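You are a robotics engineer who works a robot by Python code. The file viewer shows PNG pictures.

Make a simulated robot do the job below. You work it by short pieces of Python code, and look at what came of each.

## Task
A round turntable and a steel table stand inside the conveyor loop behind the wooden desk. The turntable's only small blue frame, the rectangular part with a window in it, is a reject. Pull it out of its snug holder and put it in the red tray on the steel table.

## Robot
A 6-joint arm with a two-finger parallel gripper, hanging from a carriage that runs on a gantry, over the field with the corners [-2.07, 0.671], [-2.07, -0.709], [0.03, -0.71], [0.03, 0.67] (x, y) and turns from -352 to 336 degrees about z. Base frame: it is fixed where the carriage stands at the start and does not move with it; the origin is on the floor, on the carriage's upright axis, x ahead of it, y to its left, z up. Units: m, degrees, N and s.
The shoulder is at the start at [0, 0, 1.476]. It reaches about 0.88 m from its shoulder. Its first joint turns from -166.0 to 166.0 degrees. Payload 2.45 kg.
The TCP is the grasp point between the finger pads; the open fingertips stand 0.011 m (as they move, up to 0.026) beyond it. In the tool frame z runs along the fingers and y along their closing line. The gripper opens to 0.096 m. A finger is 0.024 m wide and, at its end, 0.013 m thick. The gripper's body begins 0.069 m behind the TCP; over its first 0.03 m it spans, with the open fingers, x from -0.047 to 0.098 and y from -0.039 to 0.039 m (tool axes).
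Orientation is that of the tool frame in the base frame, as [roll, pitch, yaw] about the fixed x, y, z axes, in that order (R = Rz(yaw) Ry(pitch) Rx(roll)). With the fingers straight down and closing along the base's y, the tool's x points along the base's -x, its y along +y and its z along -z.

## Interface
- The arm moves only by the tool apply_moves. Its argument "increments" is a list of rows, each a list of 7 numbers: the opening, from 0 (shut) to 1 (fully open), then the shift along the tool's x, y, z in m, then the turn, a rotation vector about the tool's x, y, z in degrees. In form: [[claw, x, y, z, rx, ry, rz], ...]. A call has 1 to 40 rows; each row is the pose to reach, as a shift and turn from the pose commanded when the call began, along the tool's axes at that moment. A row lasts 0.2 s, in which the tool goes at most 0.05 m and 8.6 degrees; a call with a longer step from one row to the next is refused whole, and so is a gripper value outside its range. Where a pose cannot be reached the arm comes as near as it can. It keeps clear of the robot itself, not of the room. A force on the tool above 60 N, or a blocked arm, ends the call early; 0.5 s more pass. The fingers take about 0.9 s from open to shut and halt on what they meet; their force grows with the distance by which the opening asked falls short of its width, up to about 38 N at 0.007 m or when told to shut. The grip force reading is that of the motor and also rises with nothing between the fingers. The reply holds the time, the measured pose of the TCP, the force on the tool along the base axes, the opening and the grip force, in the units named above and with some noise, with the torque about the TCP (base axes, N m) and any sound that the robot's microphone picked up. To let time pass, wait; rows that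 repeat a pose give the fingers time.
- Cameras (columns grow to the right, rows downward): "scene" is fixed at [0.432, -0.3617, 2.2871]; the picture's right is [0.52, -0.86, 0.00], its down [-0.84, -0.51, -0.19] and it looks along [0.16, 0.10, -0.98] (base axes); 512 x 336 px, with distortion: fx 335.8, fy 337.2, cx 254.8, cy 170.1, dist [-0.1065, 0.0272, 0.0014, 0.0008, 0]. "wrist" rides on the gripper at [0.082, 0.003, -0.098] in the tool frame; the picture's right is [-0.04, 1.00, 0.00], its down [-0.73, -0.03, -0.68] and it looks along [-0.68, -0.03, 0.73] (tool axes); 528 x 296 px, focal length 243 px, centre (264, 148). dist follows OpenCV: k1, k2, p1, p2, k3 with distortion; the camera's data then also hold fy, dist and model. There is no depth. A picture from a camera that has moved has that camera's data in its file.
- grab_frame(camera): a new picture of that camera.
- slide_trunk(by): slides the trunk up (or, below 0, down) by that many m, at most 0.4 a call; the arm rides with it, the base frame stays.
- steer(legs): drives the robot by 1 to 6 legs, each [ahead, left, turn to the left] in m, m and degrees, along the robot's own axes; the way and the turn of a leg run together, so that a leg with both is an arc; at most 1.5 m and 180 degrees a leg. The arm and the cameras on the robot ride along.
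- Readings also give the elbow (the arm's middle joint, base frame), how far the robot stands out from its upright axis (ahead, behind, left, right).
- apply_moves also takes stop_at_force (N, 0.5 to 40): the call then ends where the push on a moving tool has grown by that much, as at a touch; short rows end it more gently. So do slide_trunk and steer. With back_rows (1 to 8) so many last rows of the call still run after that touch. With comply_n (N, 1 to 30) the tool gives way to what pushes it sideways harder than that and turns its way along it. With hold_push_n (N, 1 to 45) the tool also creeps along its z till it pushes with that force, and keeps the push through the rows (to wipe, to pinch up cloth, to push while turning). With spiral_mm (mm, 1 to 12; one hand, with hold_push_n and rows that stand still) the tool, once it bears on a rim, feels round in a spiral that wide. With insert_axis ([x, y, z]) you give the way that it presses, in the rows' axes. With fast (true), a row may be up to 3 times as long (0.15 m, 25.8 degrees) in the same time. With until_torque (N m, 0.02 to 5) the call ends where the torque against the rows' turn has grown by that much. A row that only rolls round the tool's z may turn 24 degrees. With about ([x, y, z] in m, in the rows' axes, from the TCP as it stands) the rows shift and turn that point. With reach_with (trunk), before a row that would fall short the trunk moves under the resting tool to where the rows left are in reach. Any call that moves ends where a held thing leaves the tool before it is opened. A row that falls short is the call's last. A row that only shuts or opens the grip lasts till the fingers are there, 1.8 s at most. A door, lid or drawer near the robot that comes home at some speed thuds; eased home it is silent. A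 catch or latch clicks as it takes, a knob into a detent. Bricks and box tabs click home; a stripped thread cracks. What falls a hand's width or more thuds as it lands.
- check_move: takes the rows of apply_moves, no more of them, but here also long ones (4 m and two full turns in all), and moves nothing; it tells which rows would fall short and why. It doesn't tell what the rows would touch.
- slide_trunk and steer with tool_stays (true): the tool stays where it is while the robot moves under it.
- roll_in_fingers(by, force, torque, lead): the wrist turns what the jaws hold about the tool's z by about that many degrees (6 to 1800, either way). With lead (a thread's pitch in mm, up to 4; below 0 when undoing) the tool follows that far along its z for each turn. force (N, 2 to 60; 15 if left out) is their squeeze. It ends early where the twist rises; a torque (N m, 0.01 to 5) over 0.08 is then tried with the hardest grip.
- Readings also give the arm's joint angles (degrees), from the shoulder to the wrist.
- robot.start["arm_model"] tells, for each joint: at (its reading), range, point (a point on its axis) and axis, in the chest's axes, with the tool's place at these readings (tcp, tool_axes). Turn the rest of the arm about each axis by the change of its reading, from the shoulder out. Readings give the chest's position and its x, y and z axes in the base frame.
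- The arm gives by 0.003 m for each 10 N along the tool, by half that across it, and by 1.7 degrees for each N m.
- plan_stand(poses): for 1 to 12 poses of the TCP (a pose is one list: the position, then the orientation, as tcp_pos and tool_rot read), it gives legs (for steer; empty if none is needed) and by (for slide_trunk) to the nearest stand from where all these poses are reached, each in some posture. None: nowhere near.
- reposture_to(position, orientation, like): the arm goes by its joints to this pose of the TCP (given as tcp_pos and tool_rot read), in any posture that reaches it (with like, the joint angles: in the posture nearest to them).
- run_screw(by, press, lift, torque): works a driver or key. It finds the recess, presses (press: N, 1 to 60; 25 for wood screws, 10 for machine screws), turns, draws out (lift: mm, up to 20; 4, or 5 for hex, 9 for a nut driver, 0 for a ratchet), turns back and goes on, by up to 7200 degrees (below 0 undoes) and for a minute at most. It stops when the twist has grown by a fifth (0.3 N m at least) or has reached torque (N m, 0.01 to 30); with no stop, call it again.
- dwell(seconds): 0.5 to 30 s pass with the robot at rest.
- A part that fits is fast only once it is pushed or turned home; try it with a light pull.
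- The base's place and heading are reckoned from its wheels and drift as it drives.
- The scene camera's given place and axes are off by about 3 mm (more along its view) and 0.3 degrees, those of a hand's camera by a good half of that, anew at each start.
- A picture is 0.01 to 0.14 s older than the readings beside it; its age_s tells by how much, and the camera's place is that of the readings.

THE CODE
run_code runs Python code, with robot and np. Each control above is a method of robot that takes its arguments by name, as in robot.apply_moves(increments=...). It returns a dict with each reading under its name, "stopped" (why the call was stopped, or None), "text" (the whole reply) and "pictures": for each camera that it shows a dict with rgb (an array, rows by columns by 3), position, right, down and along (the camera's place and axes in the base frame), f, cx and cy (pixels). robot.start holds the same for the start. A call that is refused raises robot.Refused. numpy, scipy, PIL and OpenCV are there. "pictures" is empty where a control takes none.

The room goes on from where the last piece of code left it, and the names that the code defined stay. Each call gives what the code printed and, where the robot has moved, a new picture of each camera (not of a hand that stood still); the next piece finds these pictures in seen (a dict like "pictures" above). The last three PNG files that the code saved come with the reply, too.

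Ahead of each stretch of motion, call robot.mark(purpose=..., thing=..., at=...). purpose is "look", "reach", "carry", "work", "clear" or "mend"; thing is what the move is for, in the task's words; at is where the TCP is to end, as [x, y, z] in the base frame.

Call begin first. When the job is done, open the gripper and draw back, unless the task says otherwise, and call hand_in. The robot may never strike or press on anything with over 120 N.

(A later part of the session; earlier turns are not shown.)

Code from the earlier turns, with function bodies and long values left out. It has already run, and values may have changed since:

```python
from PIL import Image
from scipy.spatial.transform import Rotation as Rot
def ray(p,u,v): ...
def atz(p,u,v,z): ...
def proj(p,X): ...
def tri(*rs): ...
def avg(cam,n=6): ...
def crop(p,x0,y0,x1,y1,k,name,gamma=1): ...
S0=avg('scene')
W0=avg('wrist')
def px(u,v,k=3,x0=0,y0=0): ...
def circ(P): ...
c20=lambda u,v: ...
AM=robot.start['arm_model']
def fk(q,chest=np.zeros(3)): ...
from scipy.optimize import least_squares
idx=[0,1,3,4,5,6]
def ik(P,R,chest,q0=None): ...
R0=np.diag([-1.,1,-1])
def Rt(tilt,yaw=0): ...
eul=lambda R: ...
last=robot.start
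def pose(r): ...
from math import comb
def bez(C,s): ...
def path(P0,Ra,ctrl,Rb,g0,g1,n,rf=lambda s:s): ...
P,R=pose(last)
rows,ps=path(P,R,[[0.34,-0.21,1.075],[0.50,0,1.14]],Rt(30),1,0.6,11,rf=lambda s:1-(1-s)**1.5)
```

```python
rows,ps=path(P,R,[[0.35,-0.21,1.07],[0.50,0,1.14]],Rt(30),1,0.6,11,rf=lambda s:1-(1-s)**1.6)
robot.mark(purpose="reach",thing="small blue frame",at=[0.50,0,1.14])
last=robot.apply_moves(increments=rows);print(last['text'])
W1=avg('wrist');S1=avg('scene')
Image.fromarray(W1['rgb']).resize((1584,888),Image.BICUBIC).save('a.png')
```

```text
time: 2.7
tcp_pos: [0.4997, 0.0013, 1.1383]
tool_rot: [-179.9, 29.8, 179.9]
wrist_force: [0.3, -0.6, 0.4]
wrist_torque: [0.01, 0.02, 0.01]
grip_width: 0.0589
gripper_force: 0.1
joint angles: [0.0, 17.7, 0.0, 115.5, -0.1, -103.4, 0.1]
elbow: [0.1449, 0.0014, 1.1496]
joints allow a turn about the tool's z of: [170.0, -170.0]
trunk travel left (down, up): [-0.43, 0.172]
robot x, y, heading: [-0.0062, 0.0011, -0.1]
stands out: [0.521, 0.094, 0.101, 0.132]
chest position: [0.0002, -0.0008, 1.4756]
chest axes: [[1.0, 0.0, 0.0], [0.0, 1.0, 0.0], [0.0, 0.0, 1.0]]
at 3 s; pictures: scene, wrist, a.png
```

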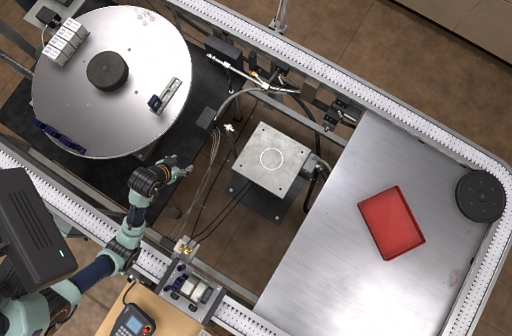

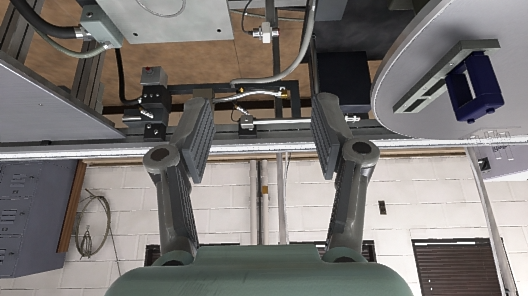

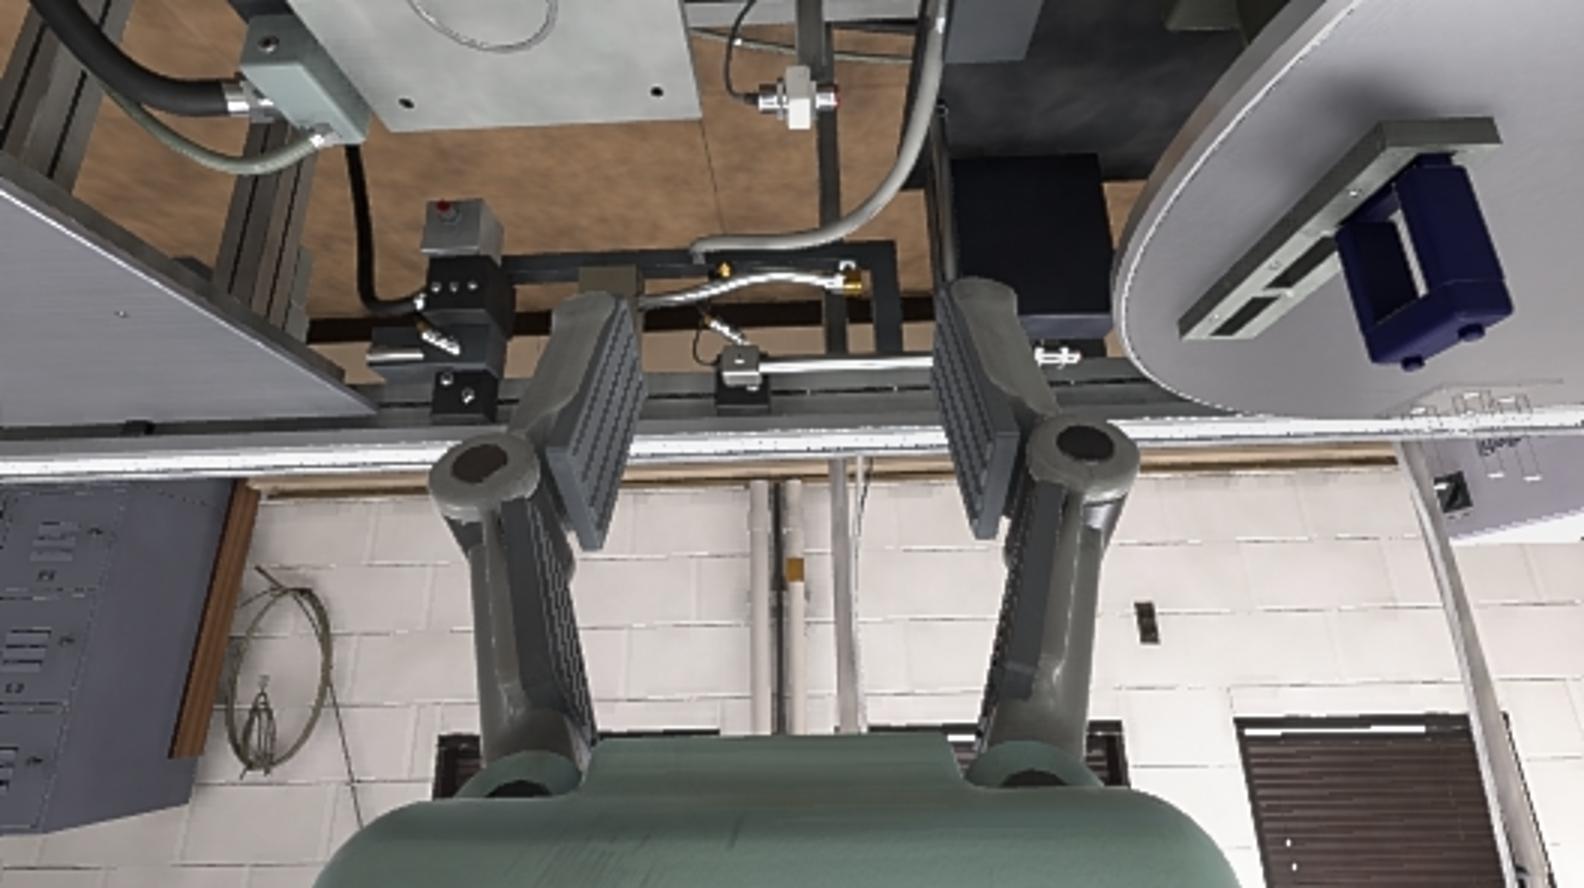

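```python
crop(W1,420,30,520,130,10,'a.png',0.6)
print('pole',tri(ray(S0,*px(685,380)),ray(W1,*px(798,115))))
print('h3',tri(ray(S0,*c20(380,900)),ray(W1,*px(1385,147))))
print('h4',tri(ray(S0,*c20(195,795)),ray(W1,*px(1501,143))))
print('h2',tri(ray(S0,*c20(845,228)),ray(W1,*px(1181,340))))
print('h1',tri(ray(S0,*c20(680,125)),ray(W1,*px(1254,337))))
```

```text
pole (array([ 0.7885, -0.0009,  0.8195]), [np.float64(0.0014337266878234676), np.float64(0.001433726687823377)])
h3 (array([0.6413, 0.2384, 0.9813]), [np.float64(0.004993363556031505), np.float64(0.004993363556031371)])
h4 (array([0.6399, 0.2839, 0.983 ]), [np.float64(0.004348787345718007), np.float64(0.00434878734571796)])
h2 (array([0.8164, 0.2375, 0.9841]), [np.float64(0.0041206431503399464), np.float64(0.004120643150340033)])
h1 (array([0.8177, 0.2831, 0.9832]), [np.float64(0.005217180130221249), np.float64(0.005217180130221391)])
at 3 s; pictures: a.png
```

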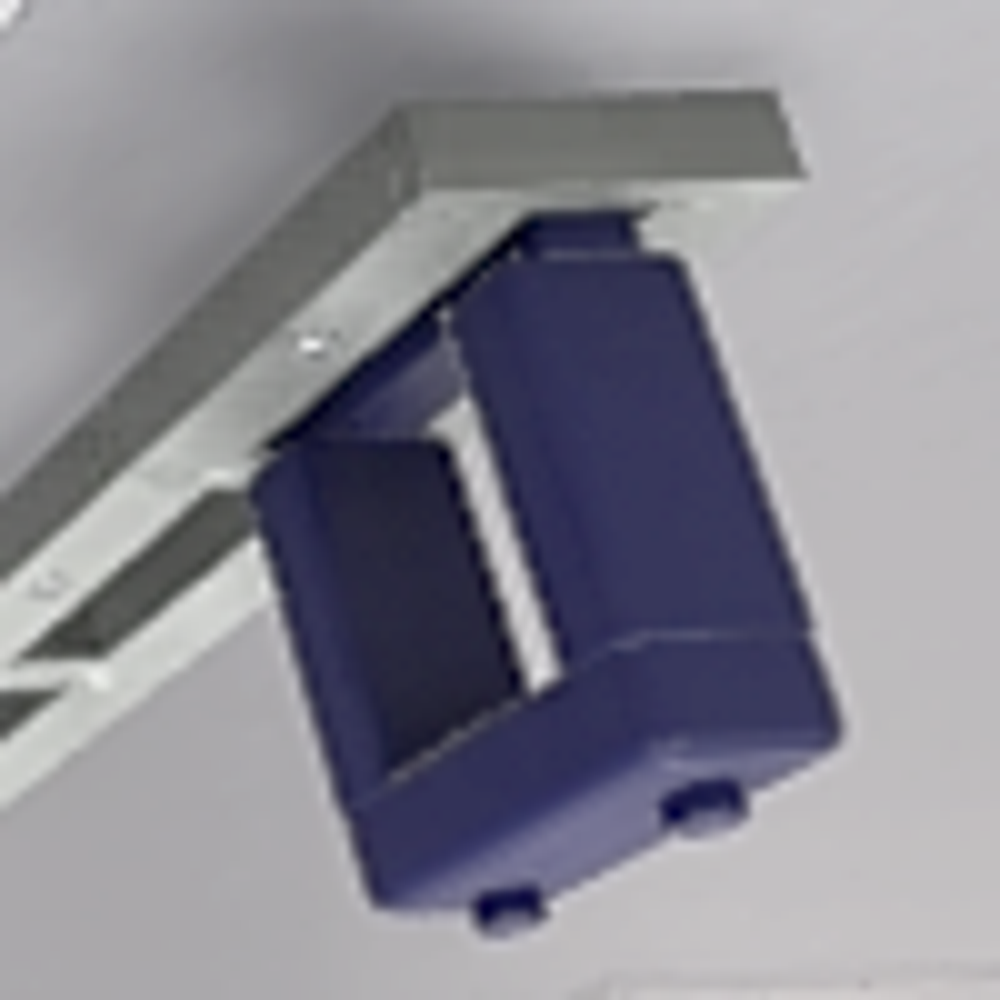

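```python
robot.mark(purpose="reach",thing="small blue frame",at=[0.527,0.263,1.14])
r1=last
last=robot.steer(legs=[[0.027,0.262,0]]);print(last['text'])
r2=last
W2=avg('wrist');S2=avg('scene')
Image.fromarray(W2['rgb']).resize((1584,888),Image.BICUBIC).save('a.png')
crop(W2,220,30,320,130,10,'b.png',0.6)
```

```text
time: 4.8
tcp_pos: [0.5262, 0.2622, 1.1393]
tool_rot: [-179.9, 29.9, -180.0]
wrist_force: [0.3, -0.8, 1.3]
wrist_torque: [0.01, 0.02, 0.0]
grip_width: 0.0589
gripper_force: 0.1
joint angles: [0.1, 17.6, 0.0, 115.5, 0.1, -103.3, 0.0]
elbow: [0.1699, 0.2639, 1.1509]
trunk travel left (down, up): [-0.43, 0.172]
robot x, y, heading: [0.0254, 0.2648, -0.0]
stands out: [0.521, 0.094, 0.101, 0.132]
chest position: [0.0267, 0.2624, 1.4766]
chest axes: [[1.0, 0.0001, 0.0], [-0.0001, 1.0, 0.0], [0.0, 0.0, 1.0]]
at 5 s; pictures: scene, wrist, a.png, b.png
```

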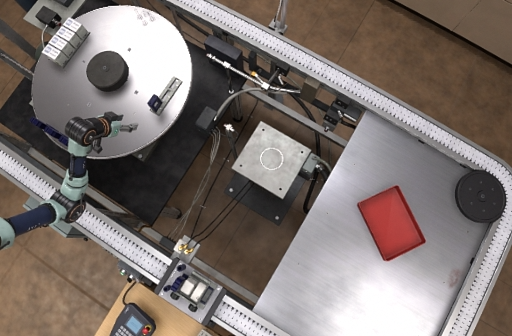

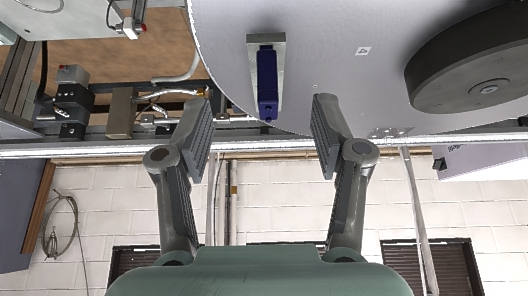

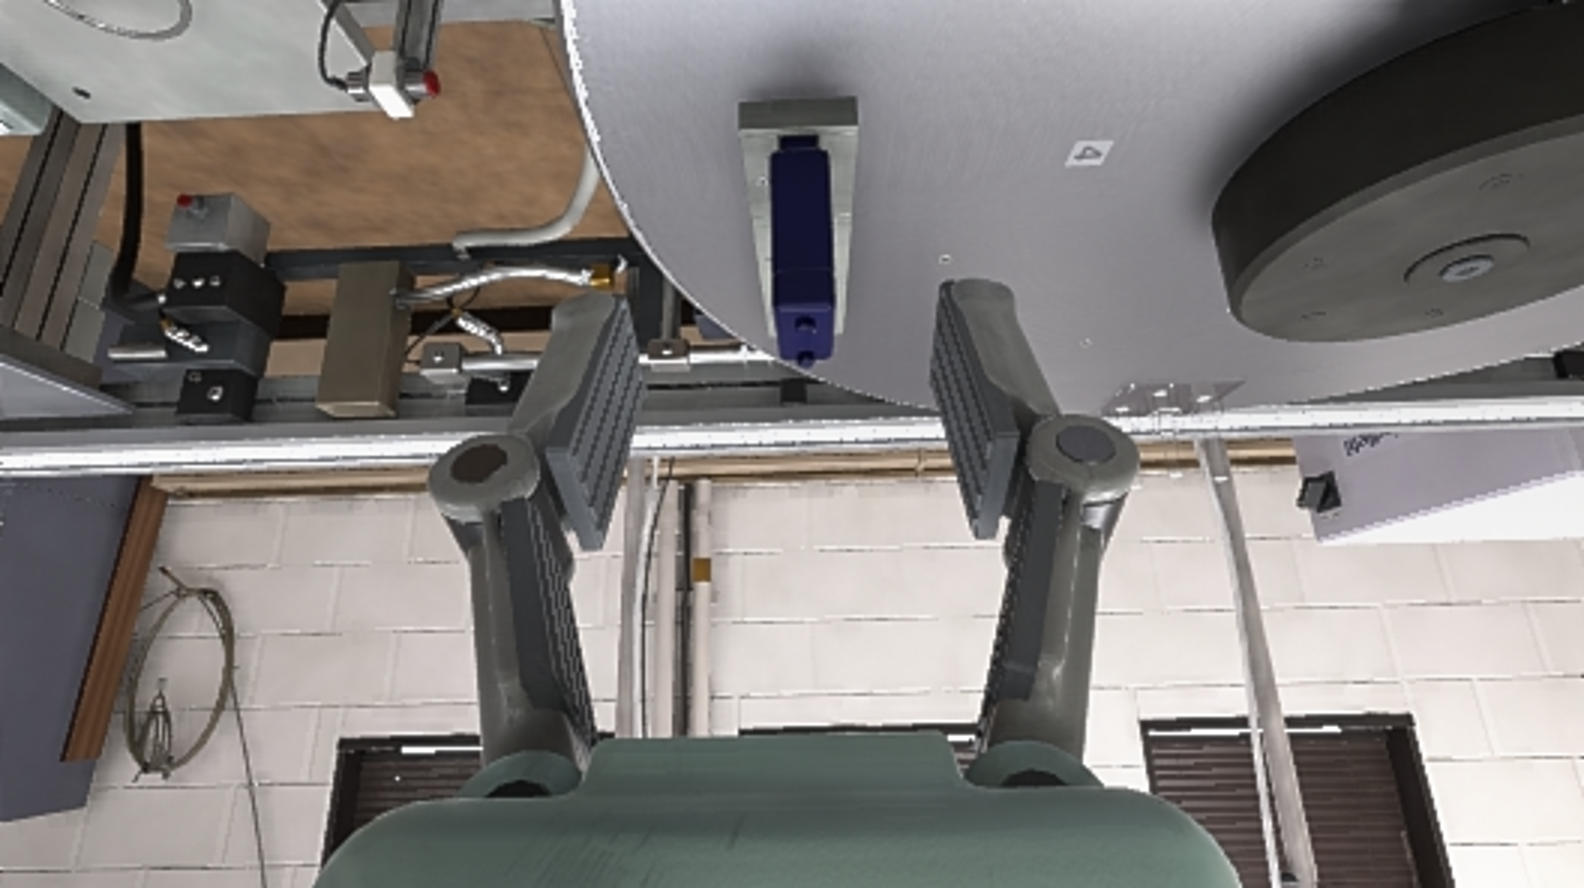

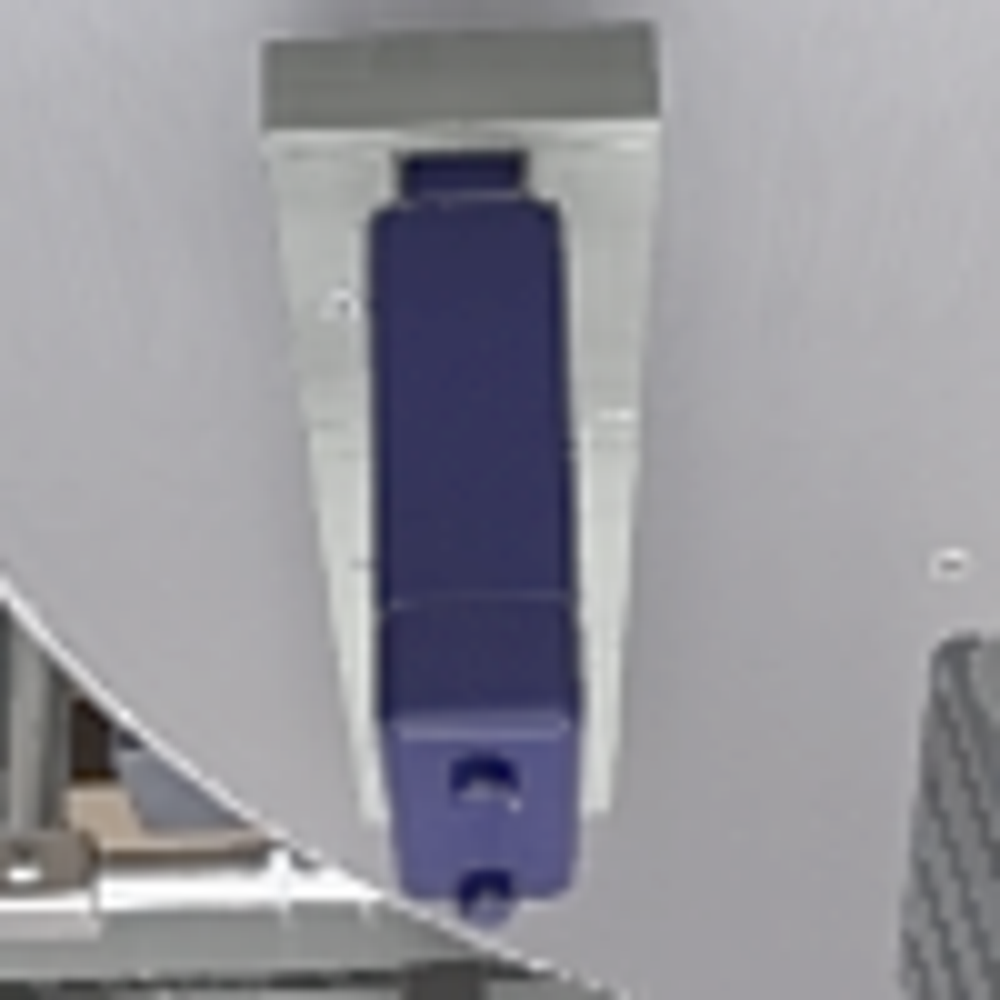

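```python
a1=lambda u,v:ray(W1,*px(u,v,10,420,30)); a2=lambda u,v:ray(W2,*px(u,v,10,220,30))
for n,(p,q) in dict(stud1=((708,820),(485,787)),stud2=((510,922),(487,908)),h3=((422,192),(262,133)),h4=((806,177),(661,120)),h3b=((395,103),(263,42)),h4b=((776,89),(656,23)),footL=((525,213),(398,155)),footR=((640,210),(528,152)),seamR=((812,632),(577,595)),seamL=((630,640),(380,605)),topR=((843,738),(580,722)),topL=((668,752),(385,728))).items():
    print(n,*tri(a1(*p),a2(*q)))
print('h2',tri(ray(W1,*px(1181,340)),a2(362,825)))
print('h1',tri(ray(W1,*px(1254,337)),a2(610,812)))
print(W1['position'],W1['along'],W2['position'],W2['along'])
# pad corners for camera check
P,R=pose(last)
for q,y in [((622,295),-.0295),((945,283),.0295),((603,548),-.0295),((978,538),.0295)]:
    o,d=ray(W2,*px(*q)); o=R.T@(o-P); d=R.T@d; print(o+d*(y-o[1])/d[1])
```

```text
stud1 [0.6507 0.2643 1.0617] [np.float64(0.001132506387276347), np.float64(0.0011325063872762318)]
stud2 [0.6808 0.264  1.0623] [np.float64(0.0005465194347631526), np.float64(0.0005465194347636389)]
h3 [0.6364 0.241  0.9841] [np.float64(0.0003827942692244057), np.float64(0.00038279426922467824)]
h4 [0.6366 0.2868 0.9843] [np.float64(0.00021691845932259572), np.float64(0.0002169184593227286)]
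h3b [0.6365 0.2411 0.9711] [np.float64(0.00023096323933507857), np.float64(0.00023096323933513604)]
h4b [0.6361 0.2868 0.9714] [np.float64(0.0004320069446998071), np.float64(0.00043200694469997756)]
footL [0.6406 0.2564 0.9845] [np.float64(0.00044113226012827613), np.float64(0.00044113226012857)]
footR [0.6419 0.2716 0.9838] [np.float64(0.0004432974657696569), np.float64(0.00044329746576975913)]
seamR [0.6426 0.2751 1.0424] [np.float64(0.000646270687998808), np.float64(0.0006462706879990965)]
seamL [0.6418 0.2535 1.0431] [np.float64(0.000567346738184964), np.float64(0.0005673467381848014)]
topR [0.6435 0.2749 1.0566] [np.float64(0.00011110382401721779), np.float64(0.00011110382401746141)]
topL [0.6422 0.2538 1.0577] [np.float64(0.00036230258544815626), np.float64(0.00036230258544794544)]
h2 (array([0.8139, 0.2407, 0.9855]), [np.float64(0.0002513653686753646), np.float64(0.0002513653686755548)])
h1 (array([0.8134, 0.2863, 0.9851]), [np.float64(0.00047863137529982624), np.float64(0.00047863137530037013)])
[0.3806 0.004  1.1844] [ 0.9536 -0.0278 -0.3   ] [0.4065 0.2656 1.1833] [ 0.9536 -0.0263 -0.3   ]
[ 0.0148 -0.0295  0.0157]
[0.0096 0.0295 0.0245]
[-0.0052 -0.0295 -0.0254]
[-0.0097  0.0295 -0.0218]
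at 5 s; pictures: none, as the robot has not moved
```

```python
def meas(n=6):
    rs=[robot.grab_frame(camera='wrist') for _ in range(n)]
    if 'tcp_pos' not in rs[0]: return pose(last)
    return np.mean([r['tcp_pos'] for r in rs],0),Rot.from_matrix([pose(r)[1] for r in rs]).mean().as_matrix()
P,R=meas();print(P,eul(R))
G=np.array([0.668,0.264,1.045])
rows,ps=path(P,Rt(30),[[0.625,0.264,1.12],G],Rt(30),0.6,0.6,10)
ck=robot.check_move(increments=rows)['text'];print(ck)
if 'every row' in ck:
    robot.mark(purpose="reach",thing="small blue frame",at=G.tolist())
    last=robot.apply_moves(increments=rows);print(last['text'])
    W3=avg('wrist');S3=avg('scene')
    crop(W3,114,0,414,296,4,'a.png',0.6)
    crop(S3,110,60,200,140,12,'b.png',0.7)
```

```text
[0.5262 0.2622 1.1393] [-179.9   29.9 -180. ]
every row is in reach
time: 7.2
tcp_pos: [0.6666, 0.2643, 1.0456]
tool_rot: [180.0, 29.8, -180.0]
wrist_force: [-1.0, 0.3, 0.0]
wrist_torque: [0.02, -0.04, -0.05]
grip_width: 0.0589
gripper_force: 0.0
joint angles: [-0.2, 33.5, 0.0, 70.1, 0.0, -73.8, 0.2]
elbow: [0.2529, 0.2642, 1.1993]
joints allow a turn about the tool's z of: [170.0, -170.0]
trunk travel left (down, up): [-0.43, 0.172]
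robot x, y, heading: [0.0254, 0.2653, -0.0]
stands out: [0.662, 0.094, 0.101, 0.132]
chest position: [0.0267, 0.2629, 1.4766]
chest axes: [[1.0, 0.0001, 0.0], [-0.0001, 1.0, 0.0], [0.0, 0.0, 1.0]]
at 7 s; pictures: scene, wrist, a.png, b.png
```

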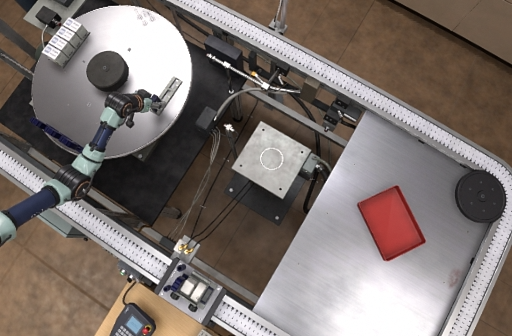

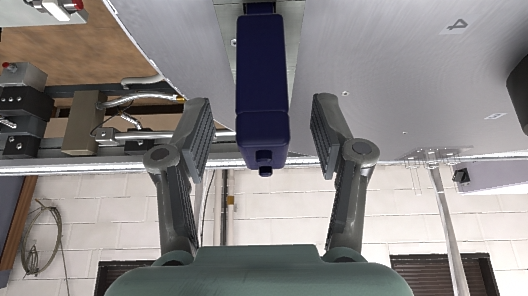

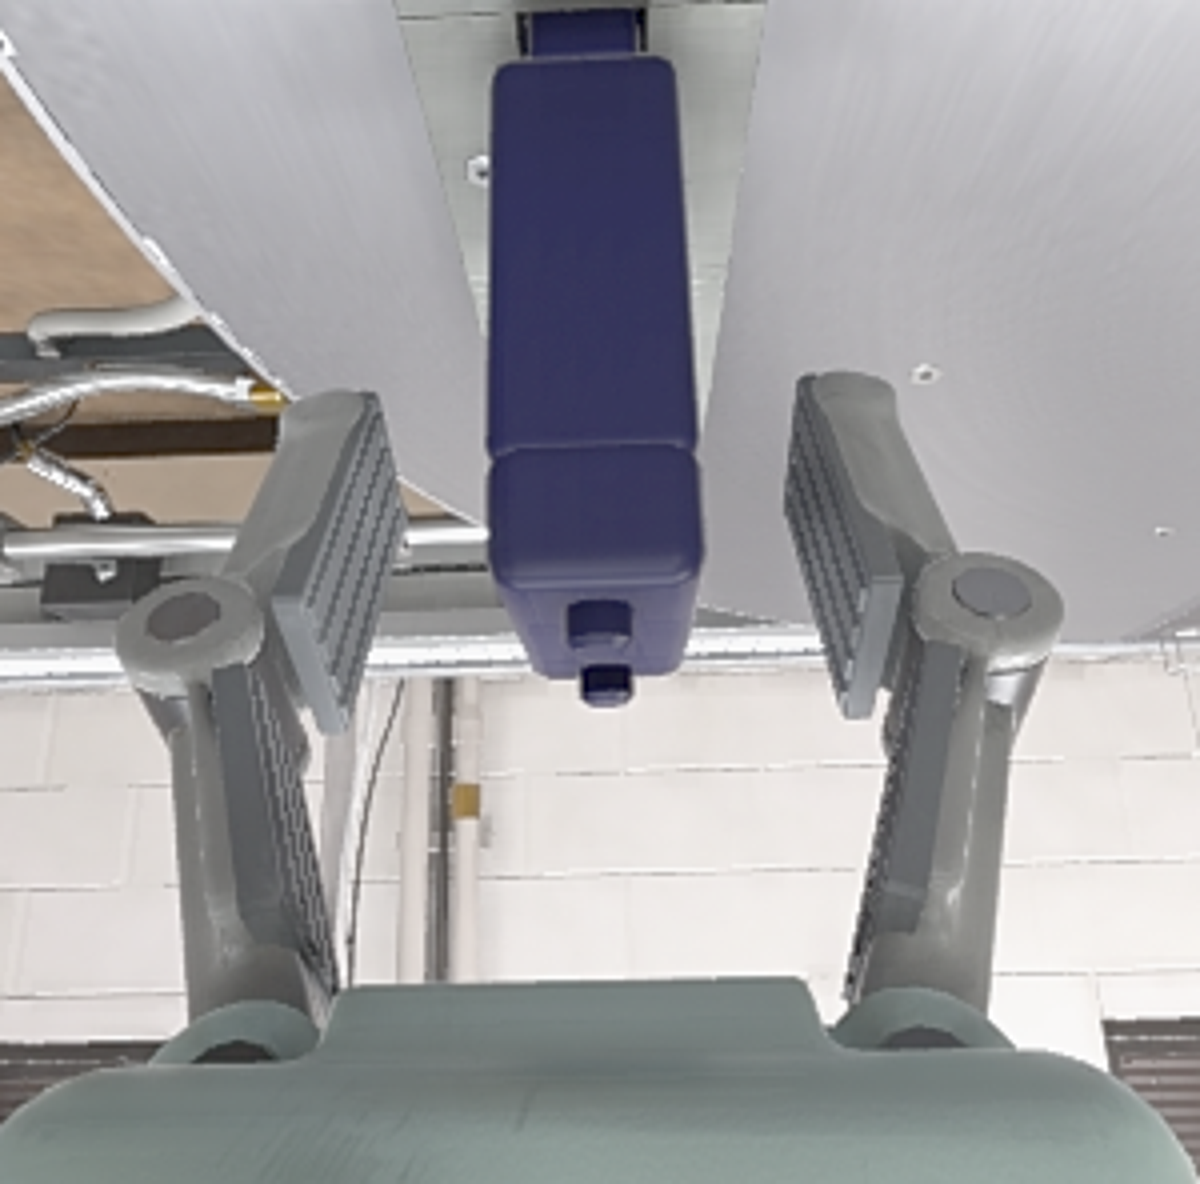

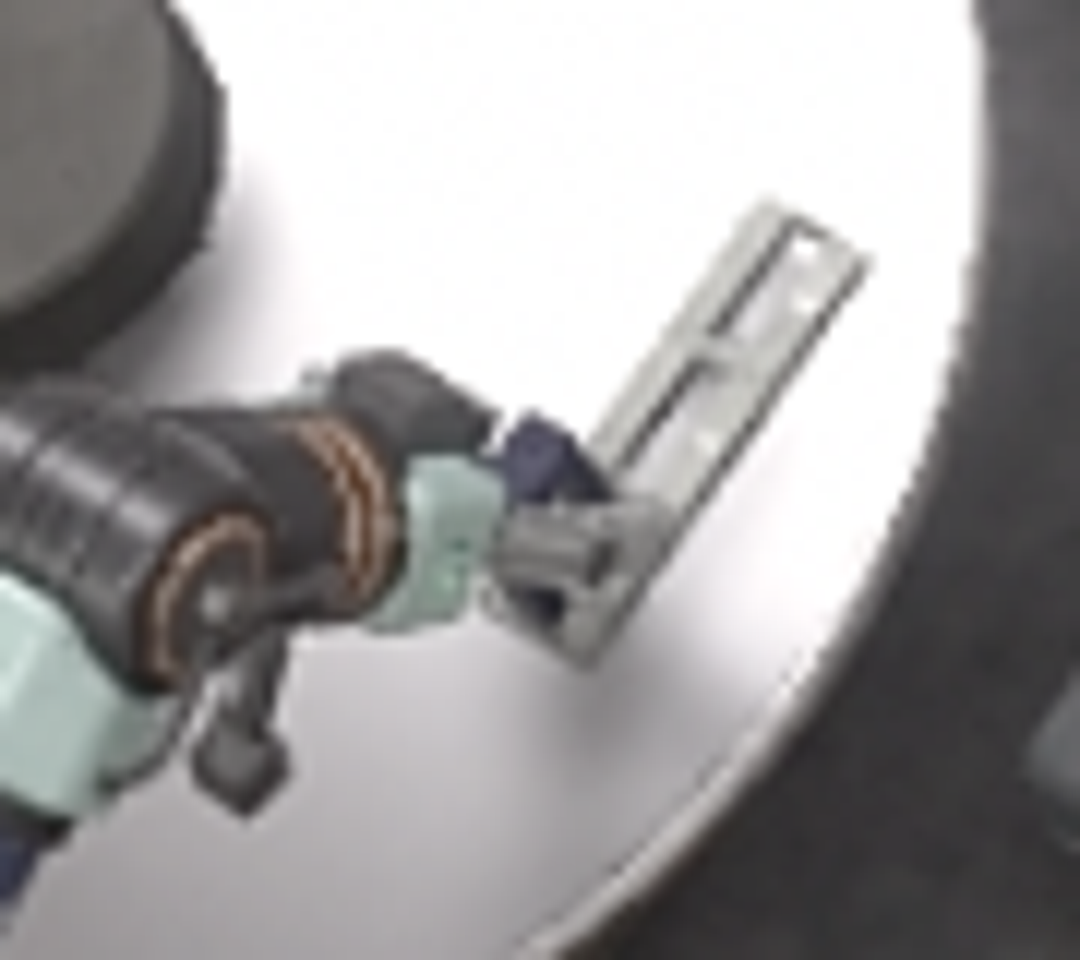

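```python
a3=lambda u,v:ray(W3,*px(u,v,4,114,0))
print(tri(a1(708,820),a2(485,787),a3(600,640)),tri(a1(510,922),a2(487,908),a3(607,702)))
robot.mark(purpose="reach",thing="small blue frame",at=G.tolist())
last=robot.apply_moves(increments=[[0,0,0,0,0,0,0]]);print(last['text'])
rg=last
W4=avg('wrist');crop(W4,114,0,414,296,4,'a.png',0.6)
```

```text
(array([0.6514, 0.265 , 1.0616]), [np.float64(0.000995228049321195), np.float64(0.0014644474101751434), np.float64(0.0008296755704602348)]) (array([0.6815, 0.2648, 1.0623]), [np.float64(0.00032085221640121335), np.float64(0.0011480858224862183), np.float64(0.0011142411795631454)])
time: 8.2
tcp_pos: [0.6667, 0.2643, 1.0455]
tool_rot: [-179.9, 29.9, -180.0]
wrist_force: [0.4, 0.4, 0.3]
mean force: [-0.07, -0.01, 0.12]
wrist_torque: [-0.01, 0.0, -0.01]
grip_width: 0.0239
gripper_force: 37.7
joint angles: [-0.2, 33.5, 0.0, 70.1, 0.0, -73.7, 0.2]
elbow: [0.2529, 0.2642, 1.1993]
joints allow a turn about the tool's z of: [170.0, -170.0]
trunk travel left (down, up): [-0.43, 0.172]
robot x, y, heading: [0.0254, 0.2653, -0.0]
stands out: [0.664, 0.094, 0.101, 0.132]
chest position: [0.0268, 0.2629, 1.4766]
chest axes: [[1.0, 0.0001, 0.0], [-0.0001, 1.0, 0.0], [0.0, 0.0, 1.0]]
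at 8 s; pictures: scene, wrist, a.png
```

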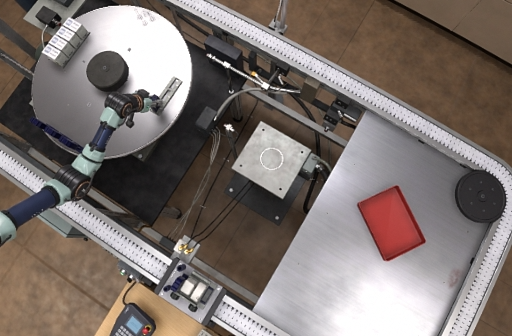

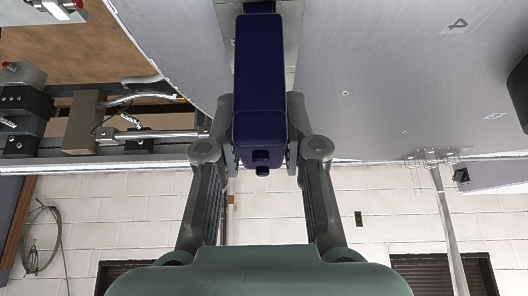

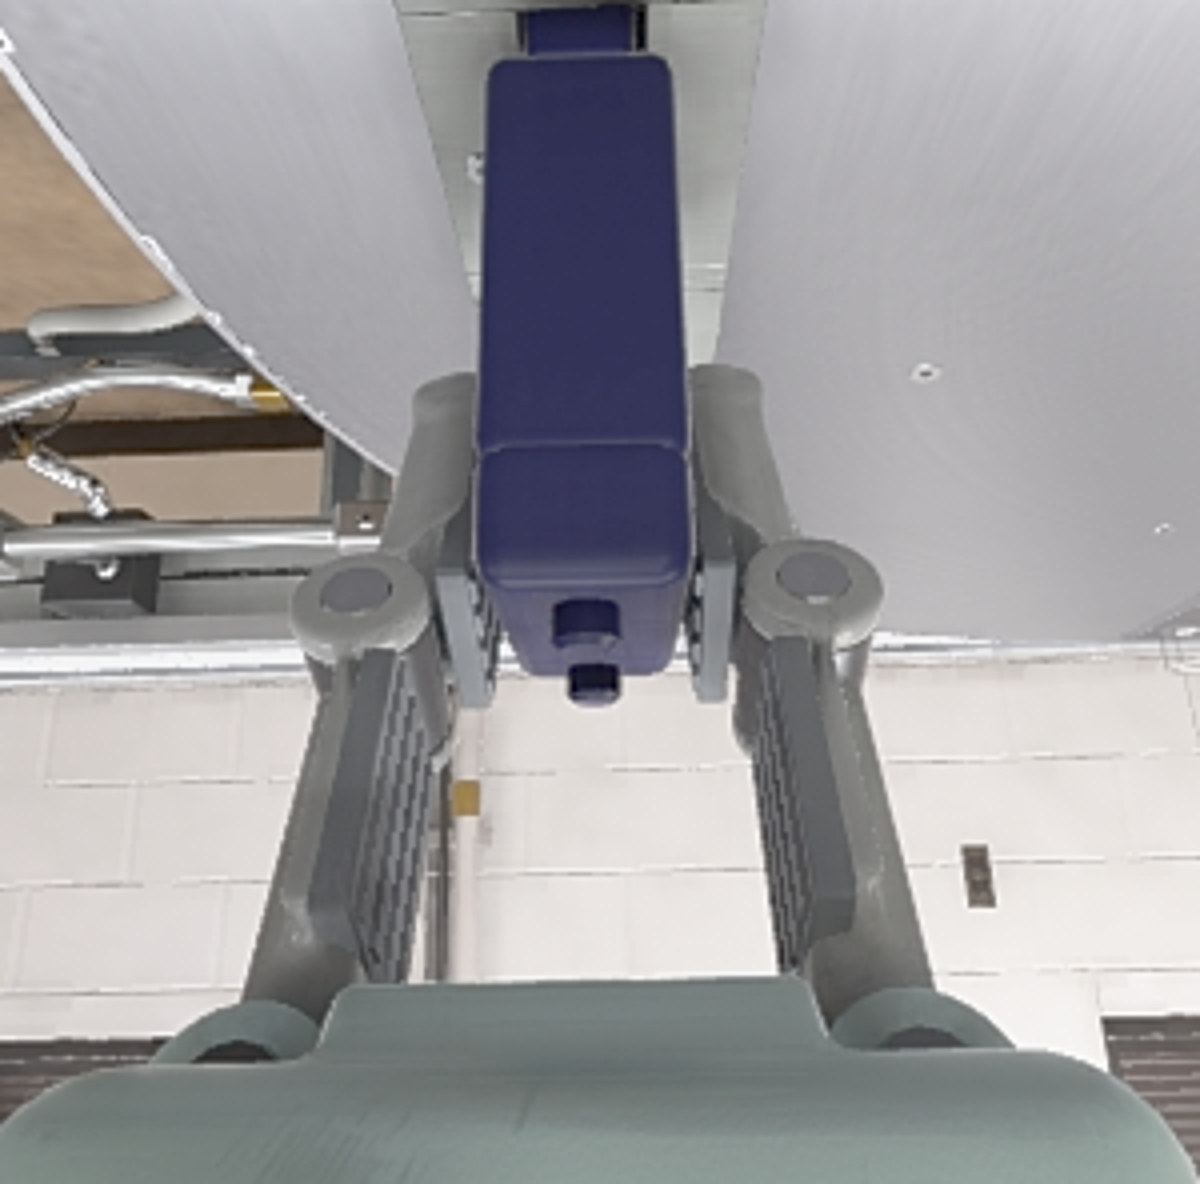

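```python
Rg=Rt(30)
rows=[[0,*map(float,Rg.T@np.array([0,0,h])),0,0,0] for h in (0.003,0.007,0.011,0.015,0.02,0.025,0.03,0.035,0.04)]
robot.mark(purpose="work",thing="small blue frame",at=[0.667,0.264,1.085])
last=robot.apply_moves(increments=rows,stop_at_force=35);print(last['text'])
W5=avg('wrist');crop(W5,114,0,414,296,4,'a.png',0.6)
S5=avg('scene');crop(S5,110,60,200,140,12,'b.png',0.7)
```

```text
time: 10.4
tcp_pos: [0.6663, 0.266, 1.0839]
tool_rot: [180.0, 29.9, -180.0]
wrist_force: [-0.2, -0.2, -0.7]
wrist_torque: [0.02, 0.01, -0.01]
grip_width: 0.0239
gripper_force: 37.8
joint angles: [-0.1, 34.8, 0.0, 75.2, 0.0, -80.2, 0.1]
elbow: [0.26, 0.2642, 1.21]
joints allow a turn about the tool's z of: [170.0, -170.0]
trunk travel left (down, up): [-0.43, 0.172]
robot x, y, heading: [0.0254, 0.2653, -0.0]
stands out: [0.664, 0.094, 0.101, 0.132]
chest position: [0.0267, 0.2629, 1.4766]
chest axes: [[1.0, 0.0001, 0.0], [-0.0001, 1.0, 0.0], [0.0, 0.0, 1.0]]
at 10 s; pictures: scene, wrist, a.png, b.png
```

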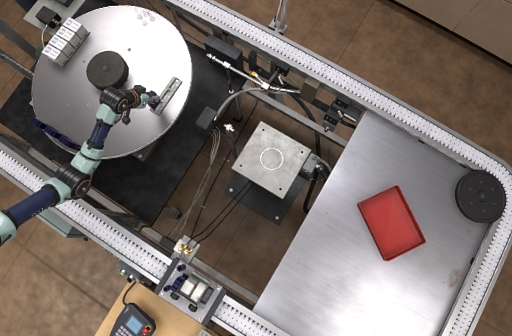

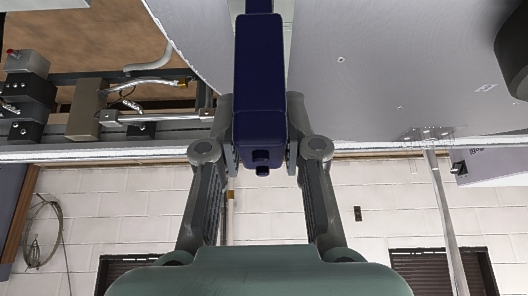

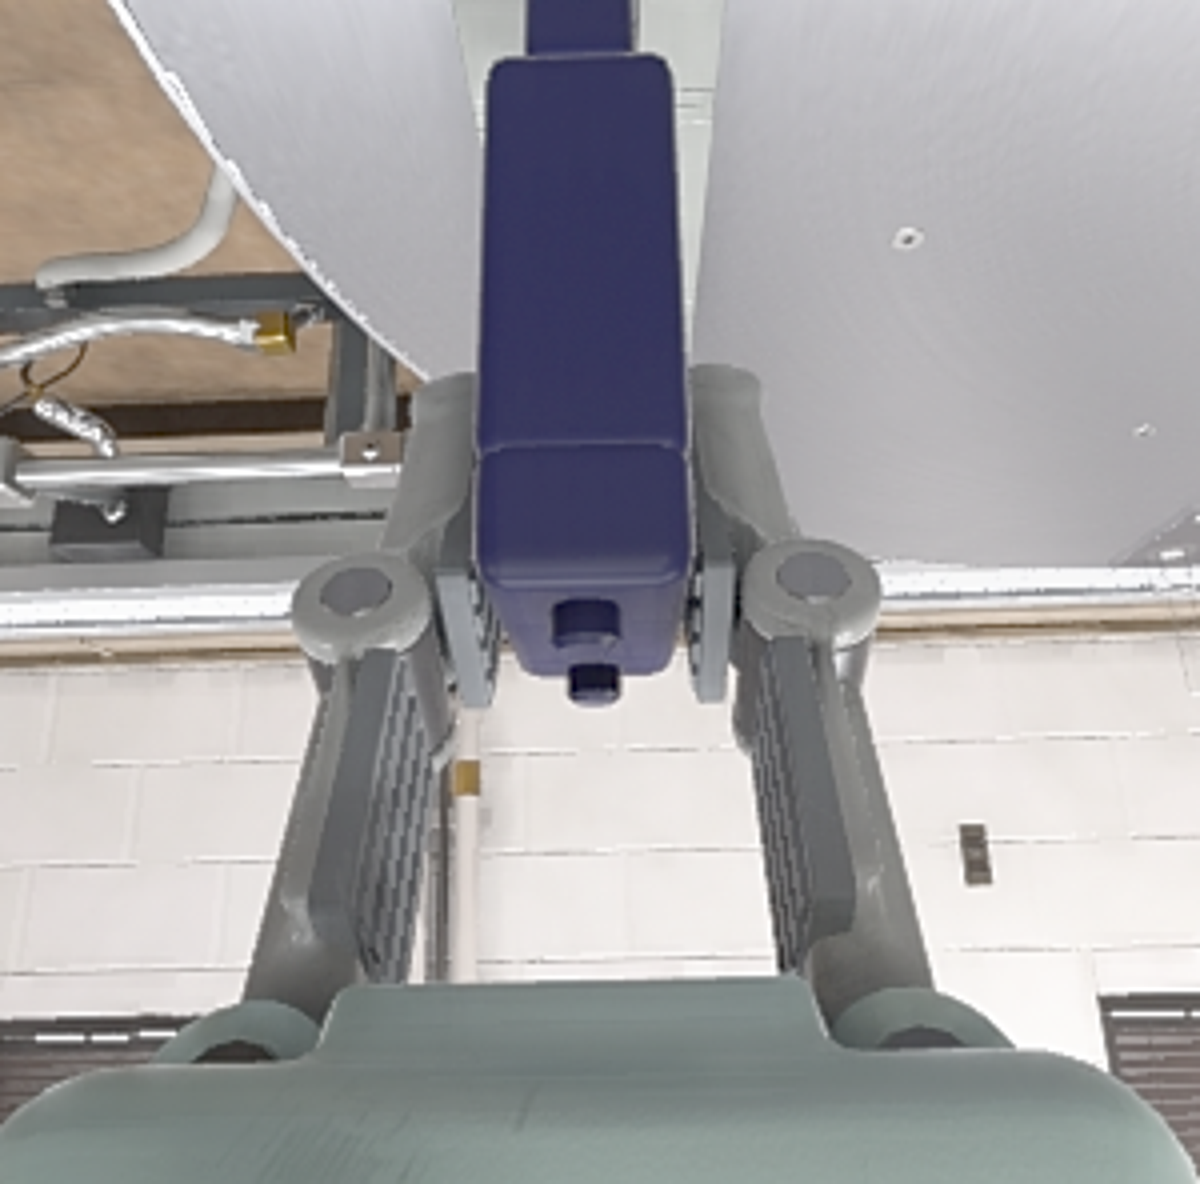

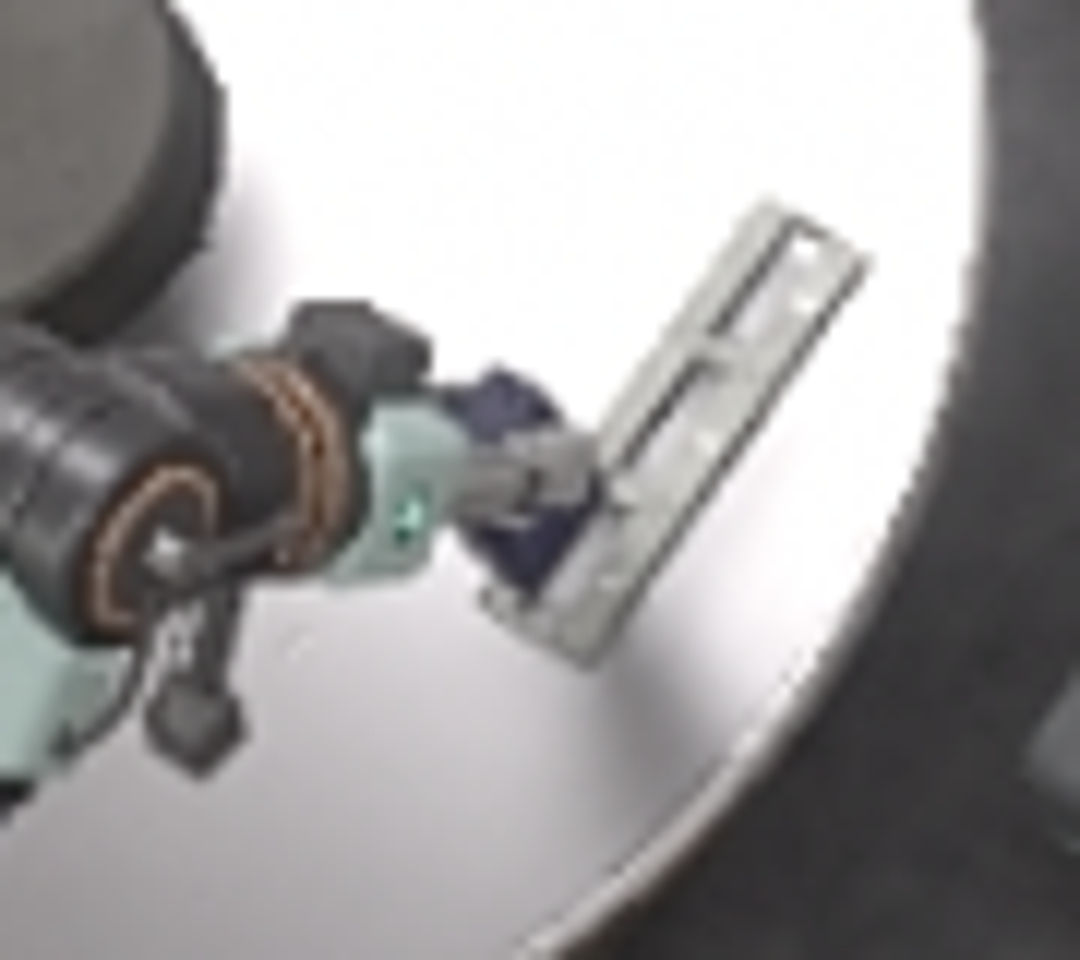

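```python
robot.mark(purpose="carry",thing="small blue frame",at=[0.666,-0.698,1.084])
last=robot.steer(legs=[[0,-0.963,0]]);print(last['text'])
W6=avg('wrist');S6=avg('scene')
Image.fromarray(W6['rgb']).resize((1584,888),Image.BICUBIC).save('a.png')
crop(S6,300,160,460,320,6,'b.png',0.8)
```

```text
time: 15.4
tcp_pos: [0.6684, -0.6879, 1.0841]
tool_rot: [180.0, 29.9, -180.0]
wrist_force: [0.0, -0.7, -0.7]
wrist_torque: [-0.01, -0.01, 0.01]
grip_width: 0.0239
gripper_force: 37.6
joint angles: [-0.1, 34.8, 0.0, 75.2, 0.0, -80.1, 0.1]
elbow: [0.2577, -0.6883, 1.2062]
trunk travel left (down, up): [-0.43, 0.172]
robot x, y, heading: [0.0267, -0.6905, -0.1]
stands out: [0.664, 0.094, 0.101, 0.132]
chest position: [0.0265, -0.689, 1.4757]
chest axes: [[1.0, 0.0001, 0.0], [-0.0001, 1.0, 0.0001], [0.0, -0.0001, 1.0]]
at 15 s; pictures: scene, wrist, a.png, b.png
```

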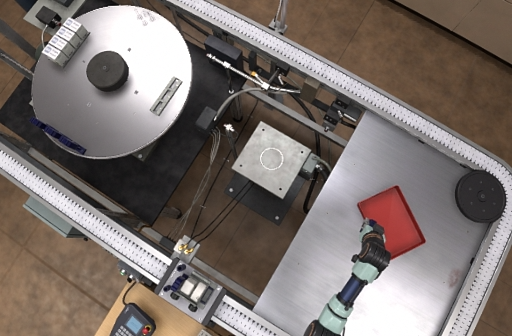

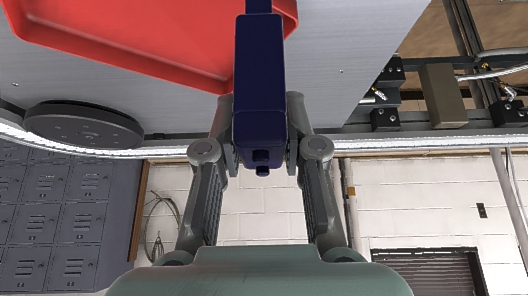

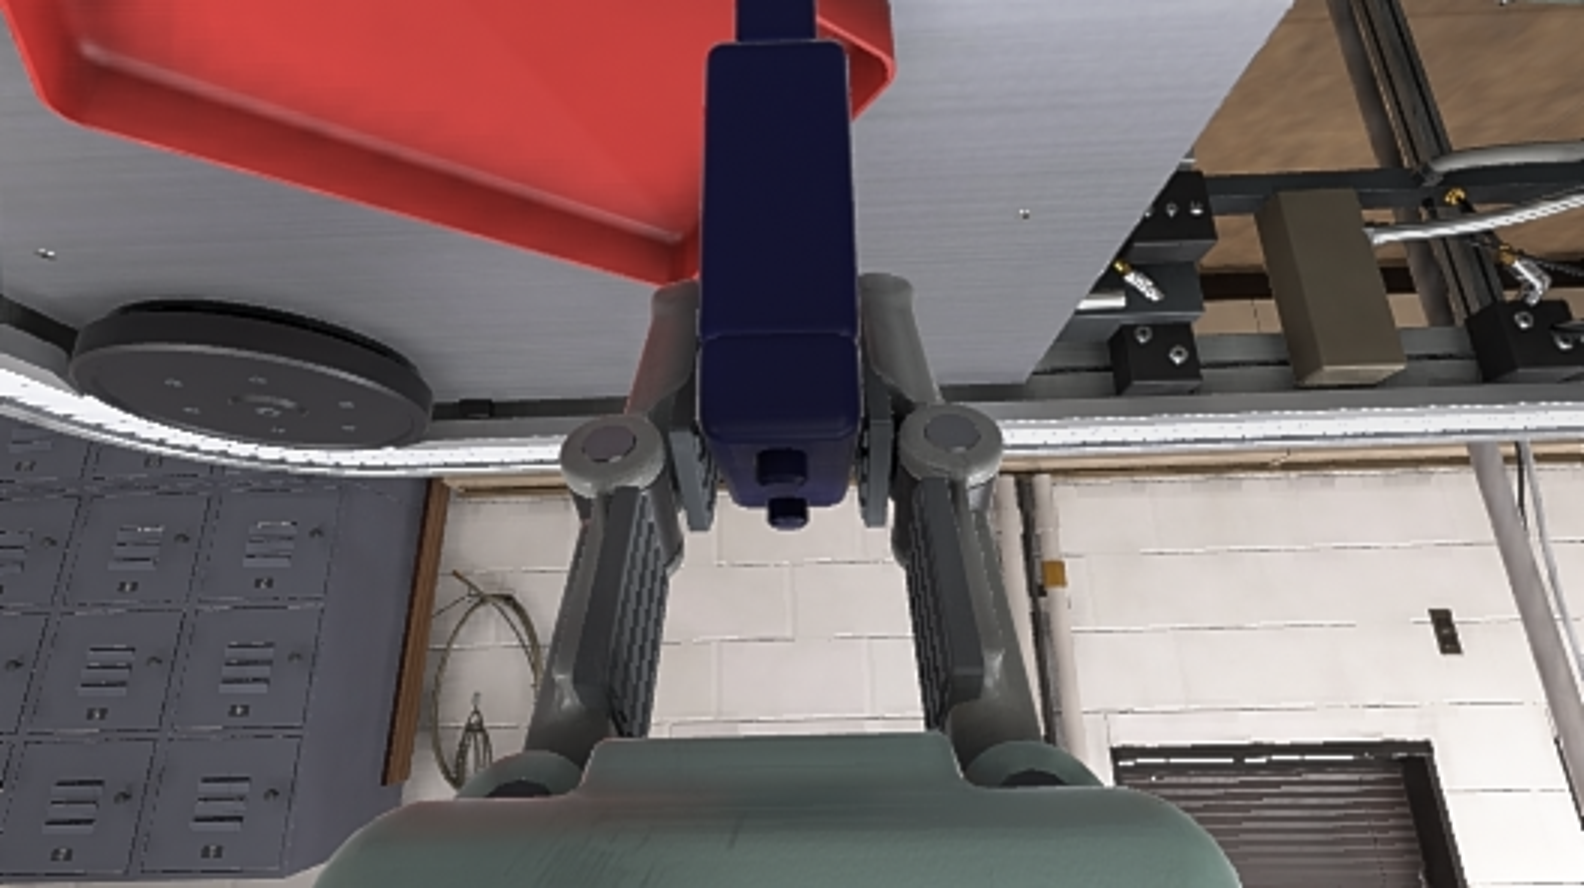

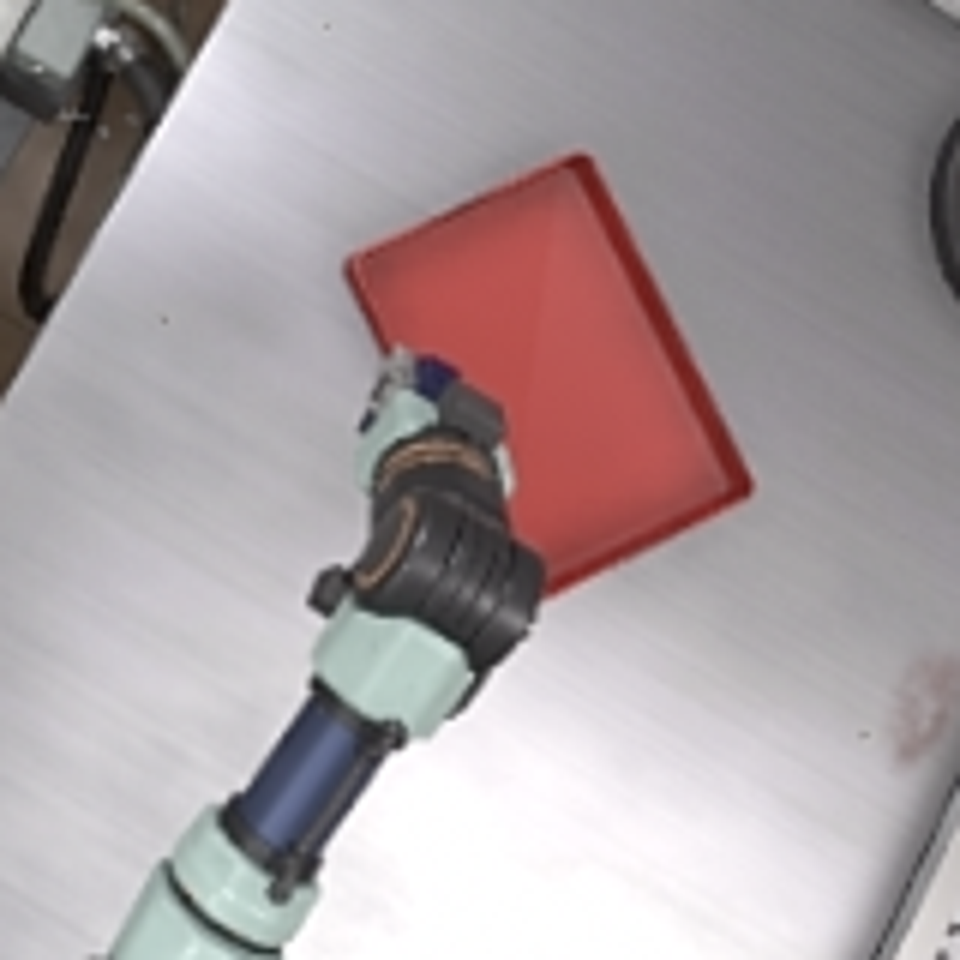

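```python
s6=lambda u,v:ray(S6,*px(u,v,6,300,160)); w6=lambda u,v:ray(W6,*px(u,v))
for n,(p,q) in dict(screw1=((327,25),(1025,213)),screw2=((864,735),(46,253)),rimL=((344,268),(893,72)),rimR=((752,490),(60,115)),rimT=((586,154),(682,285)),flR=((724,486),(88,50)),flT=((570,170),(675,238))).items():
    print(n,*tri(s6(*p),w6(*q)))
for zc in (1.38,1.36,1.33,1.30):
    for T in ([0.75,-0.81,0.96],[0.74,-0.81,0.96]):
        print(zc,T,*ik(np.array(T),Rt(30,-9.5),[0.0265,-0.689,zc]))
```

```text
screw1 [ 0.9082 -0.5651  0.8855] [np.float64(0.006529858813557855), np.float64(0.006529858813557961)]
screw2 [ 0.7003 -0.9976  1.0095] [np.float64(0.08198155705164624), np.float64(0.08198155705164624)]
rimL [ 0.7538 -0.6524  0.9289] [np.float64(0.0013042685844370163), np.float64(0.00130426858443686)]
rimR [ 0.7715 -0.9748  0.9141] [np.float64(0.0007448000787466731), np.float64(0.0007448000787464822)]
rimT [ 0.9157 -0.7608  0.9171] [np.float64(0.006093085039875591), np.float64(0.006093085039875427)]
flR [ 0.7705 -0.9699  0.8836] [np.float64(4.624607271765854e-05), np.float64(4.624607271794227e-05)]
flT [ 0.9087 -0.764   0.8906] [np.float64(0.005818924500696226), np.float64(0.0058189245006960945)]
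1.38 [0.75, -0.81, 0.96] [  9.4931  63.9641   0.      12.7112  -0.0025 -46.5246   0.0135] 0.0008837811407769761 [ 0.356  -0.7442  1.2574]
1.38 [0.74, -0.81, 0.96] [  9.6473  55.3531   0.      30.7794   0.0917 -56.1281  -0.1733] 3.565029593054248e-16 [ 0.334  -0.7413  1.2087]
1.36 [0.75, -0.81, 0.96] [  9.4931  58.7714   0.      27.5696  -0.0012 -56.3365   0.0119] 7.306237530932872e-15 [ 0.3437 -0.7421  1.2077]
1.36 [0.74, -0.81, 0.96] [  9.6473  54.091    0.      37.1141   0.0874 -61.2007  -0.1646] 8.483953061892435e-15 [ 0.3302 -0.7407  1.1819]
1.33 [0.75, -0.81, 0.96] [  9.4931  57.0621   0.      36.7307  -0.0004 -63.7883   0.0111] 7.98220242752594e-14 [ 0.3391 -0.7413  1.1681]
1.33 [0.74, -0.81, 0.96] [  9.6473  53.6231   0.      43.6733   0.0835 -67.292   -0.1551] 2.6868899823199485e-16 [ 0.3288 -0.7404  1.1494]
1.3 [0.75, -0.81, 0.96] [  9.4931  57.023    0.      42.4253   0.0001 -69.4438   0.0105] 4.229480122683697e-16 [ 0.339  -0.7413  1.1379]
1.3 [0.74, -0.81, 0.96] [  9.6473  54.09     0.      48.3595   0.0812 -72.4451  -0.1478] 1.8011656478773208e-16 [ 0.3302 -0.7407  1.1219]
at 15 s; pictures: none, as the robot has not moved
```

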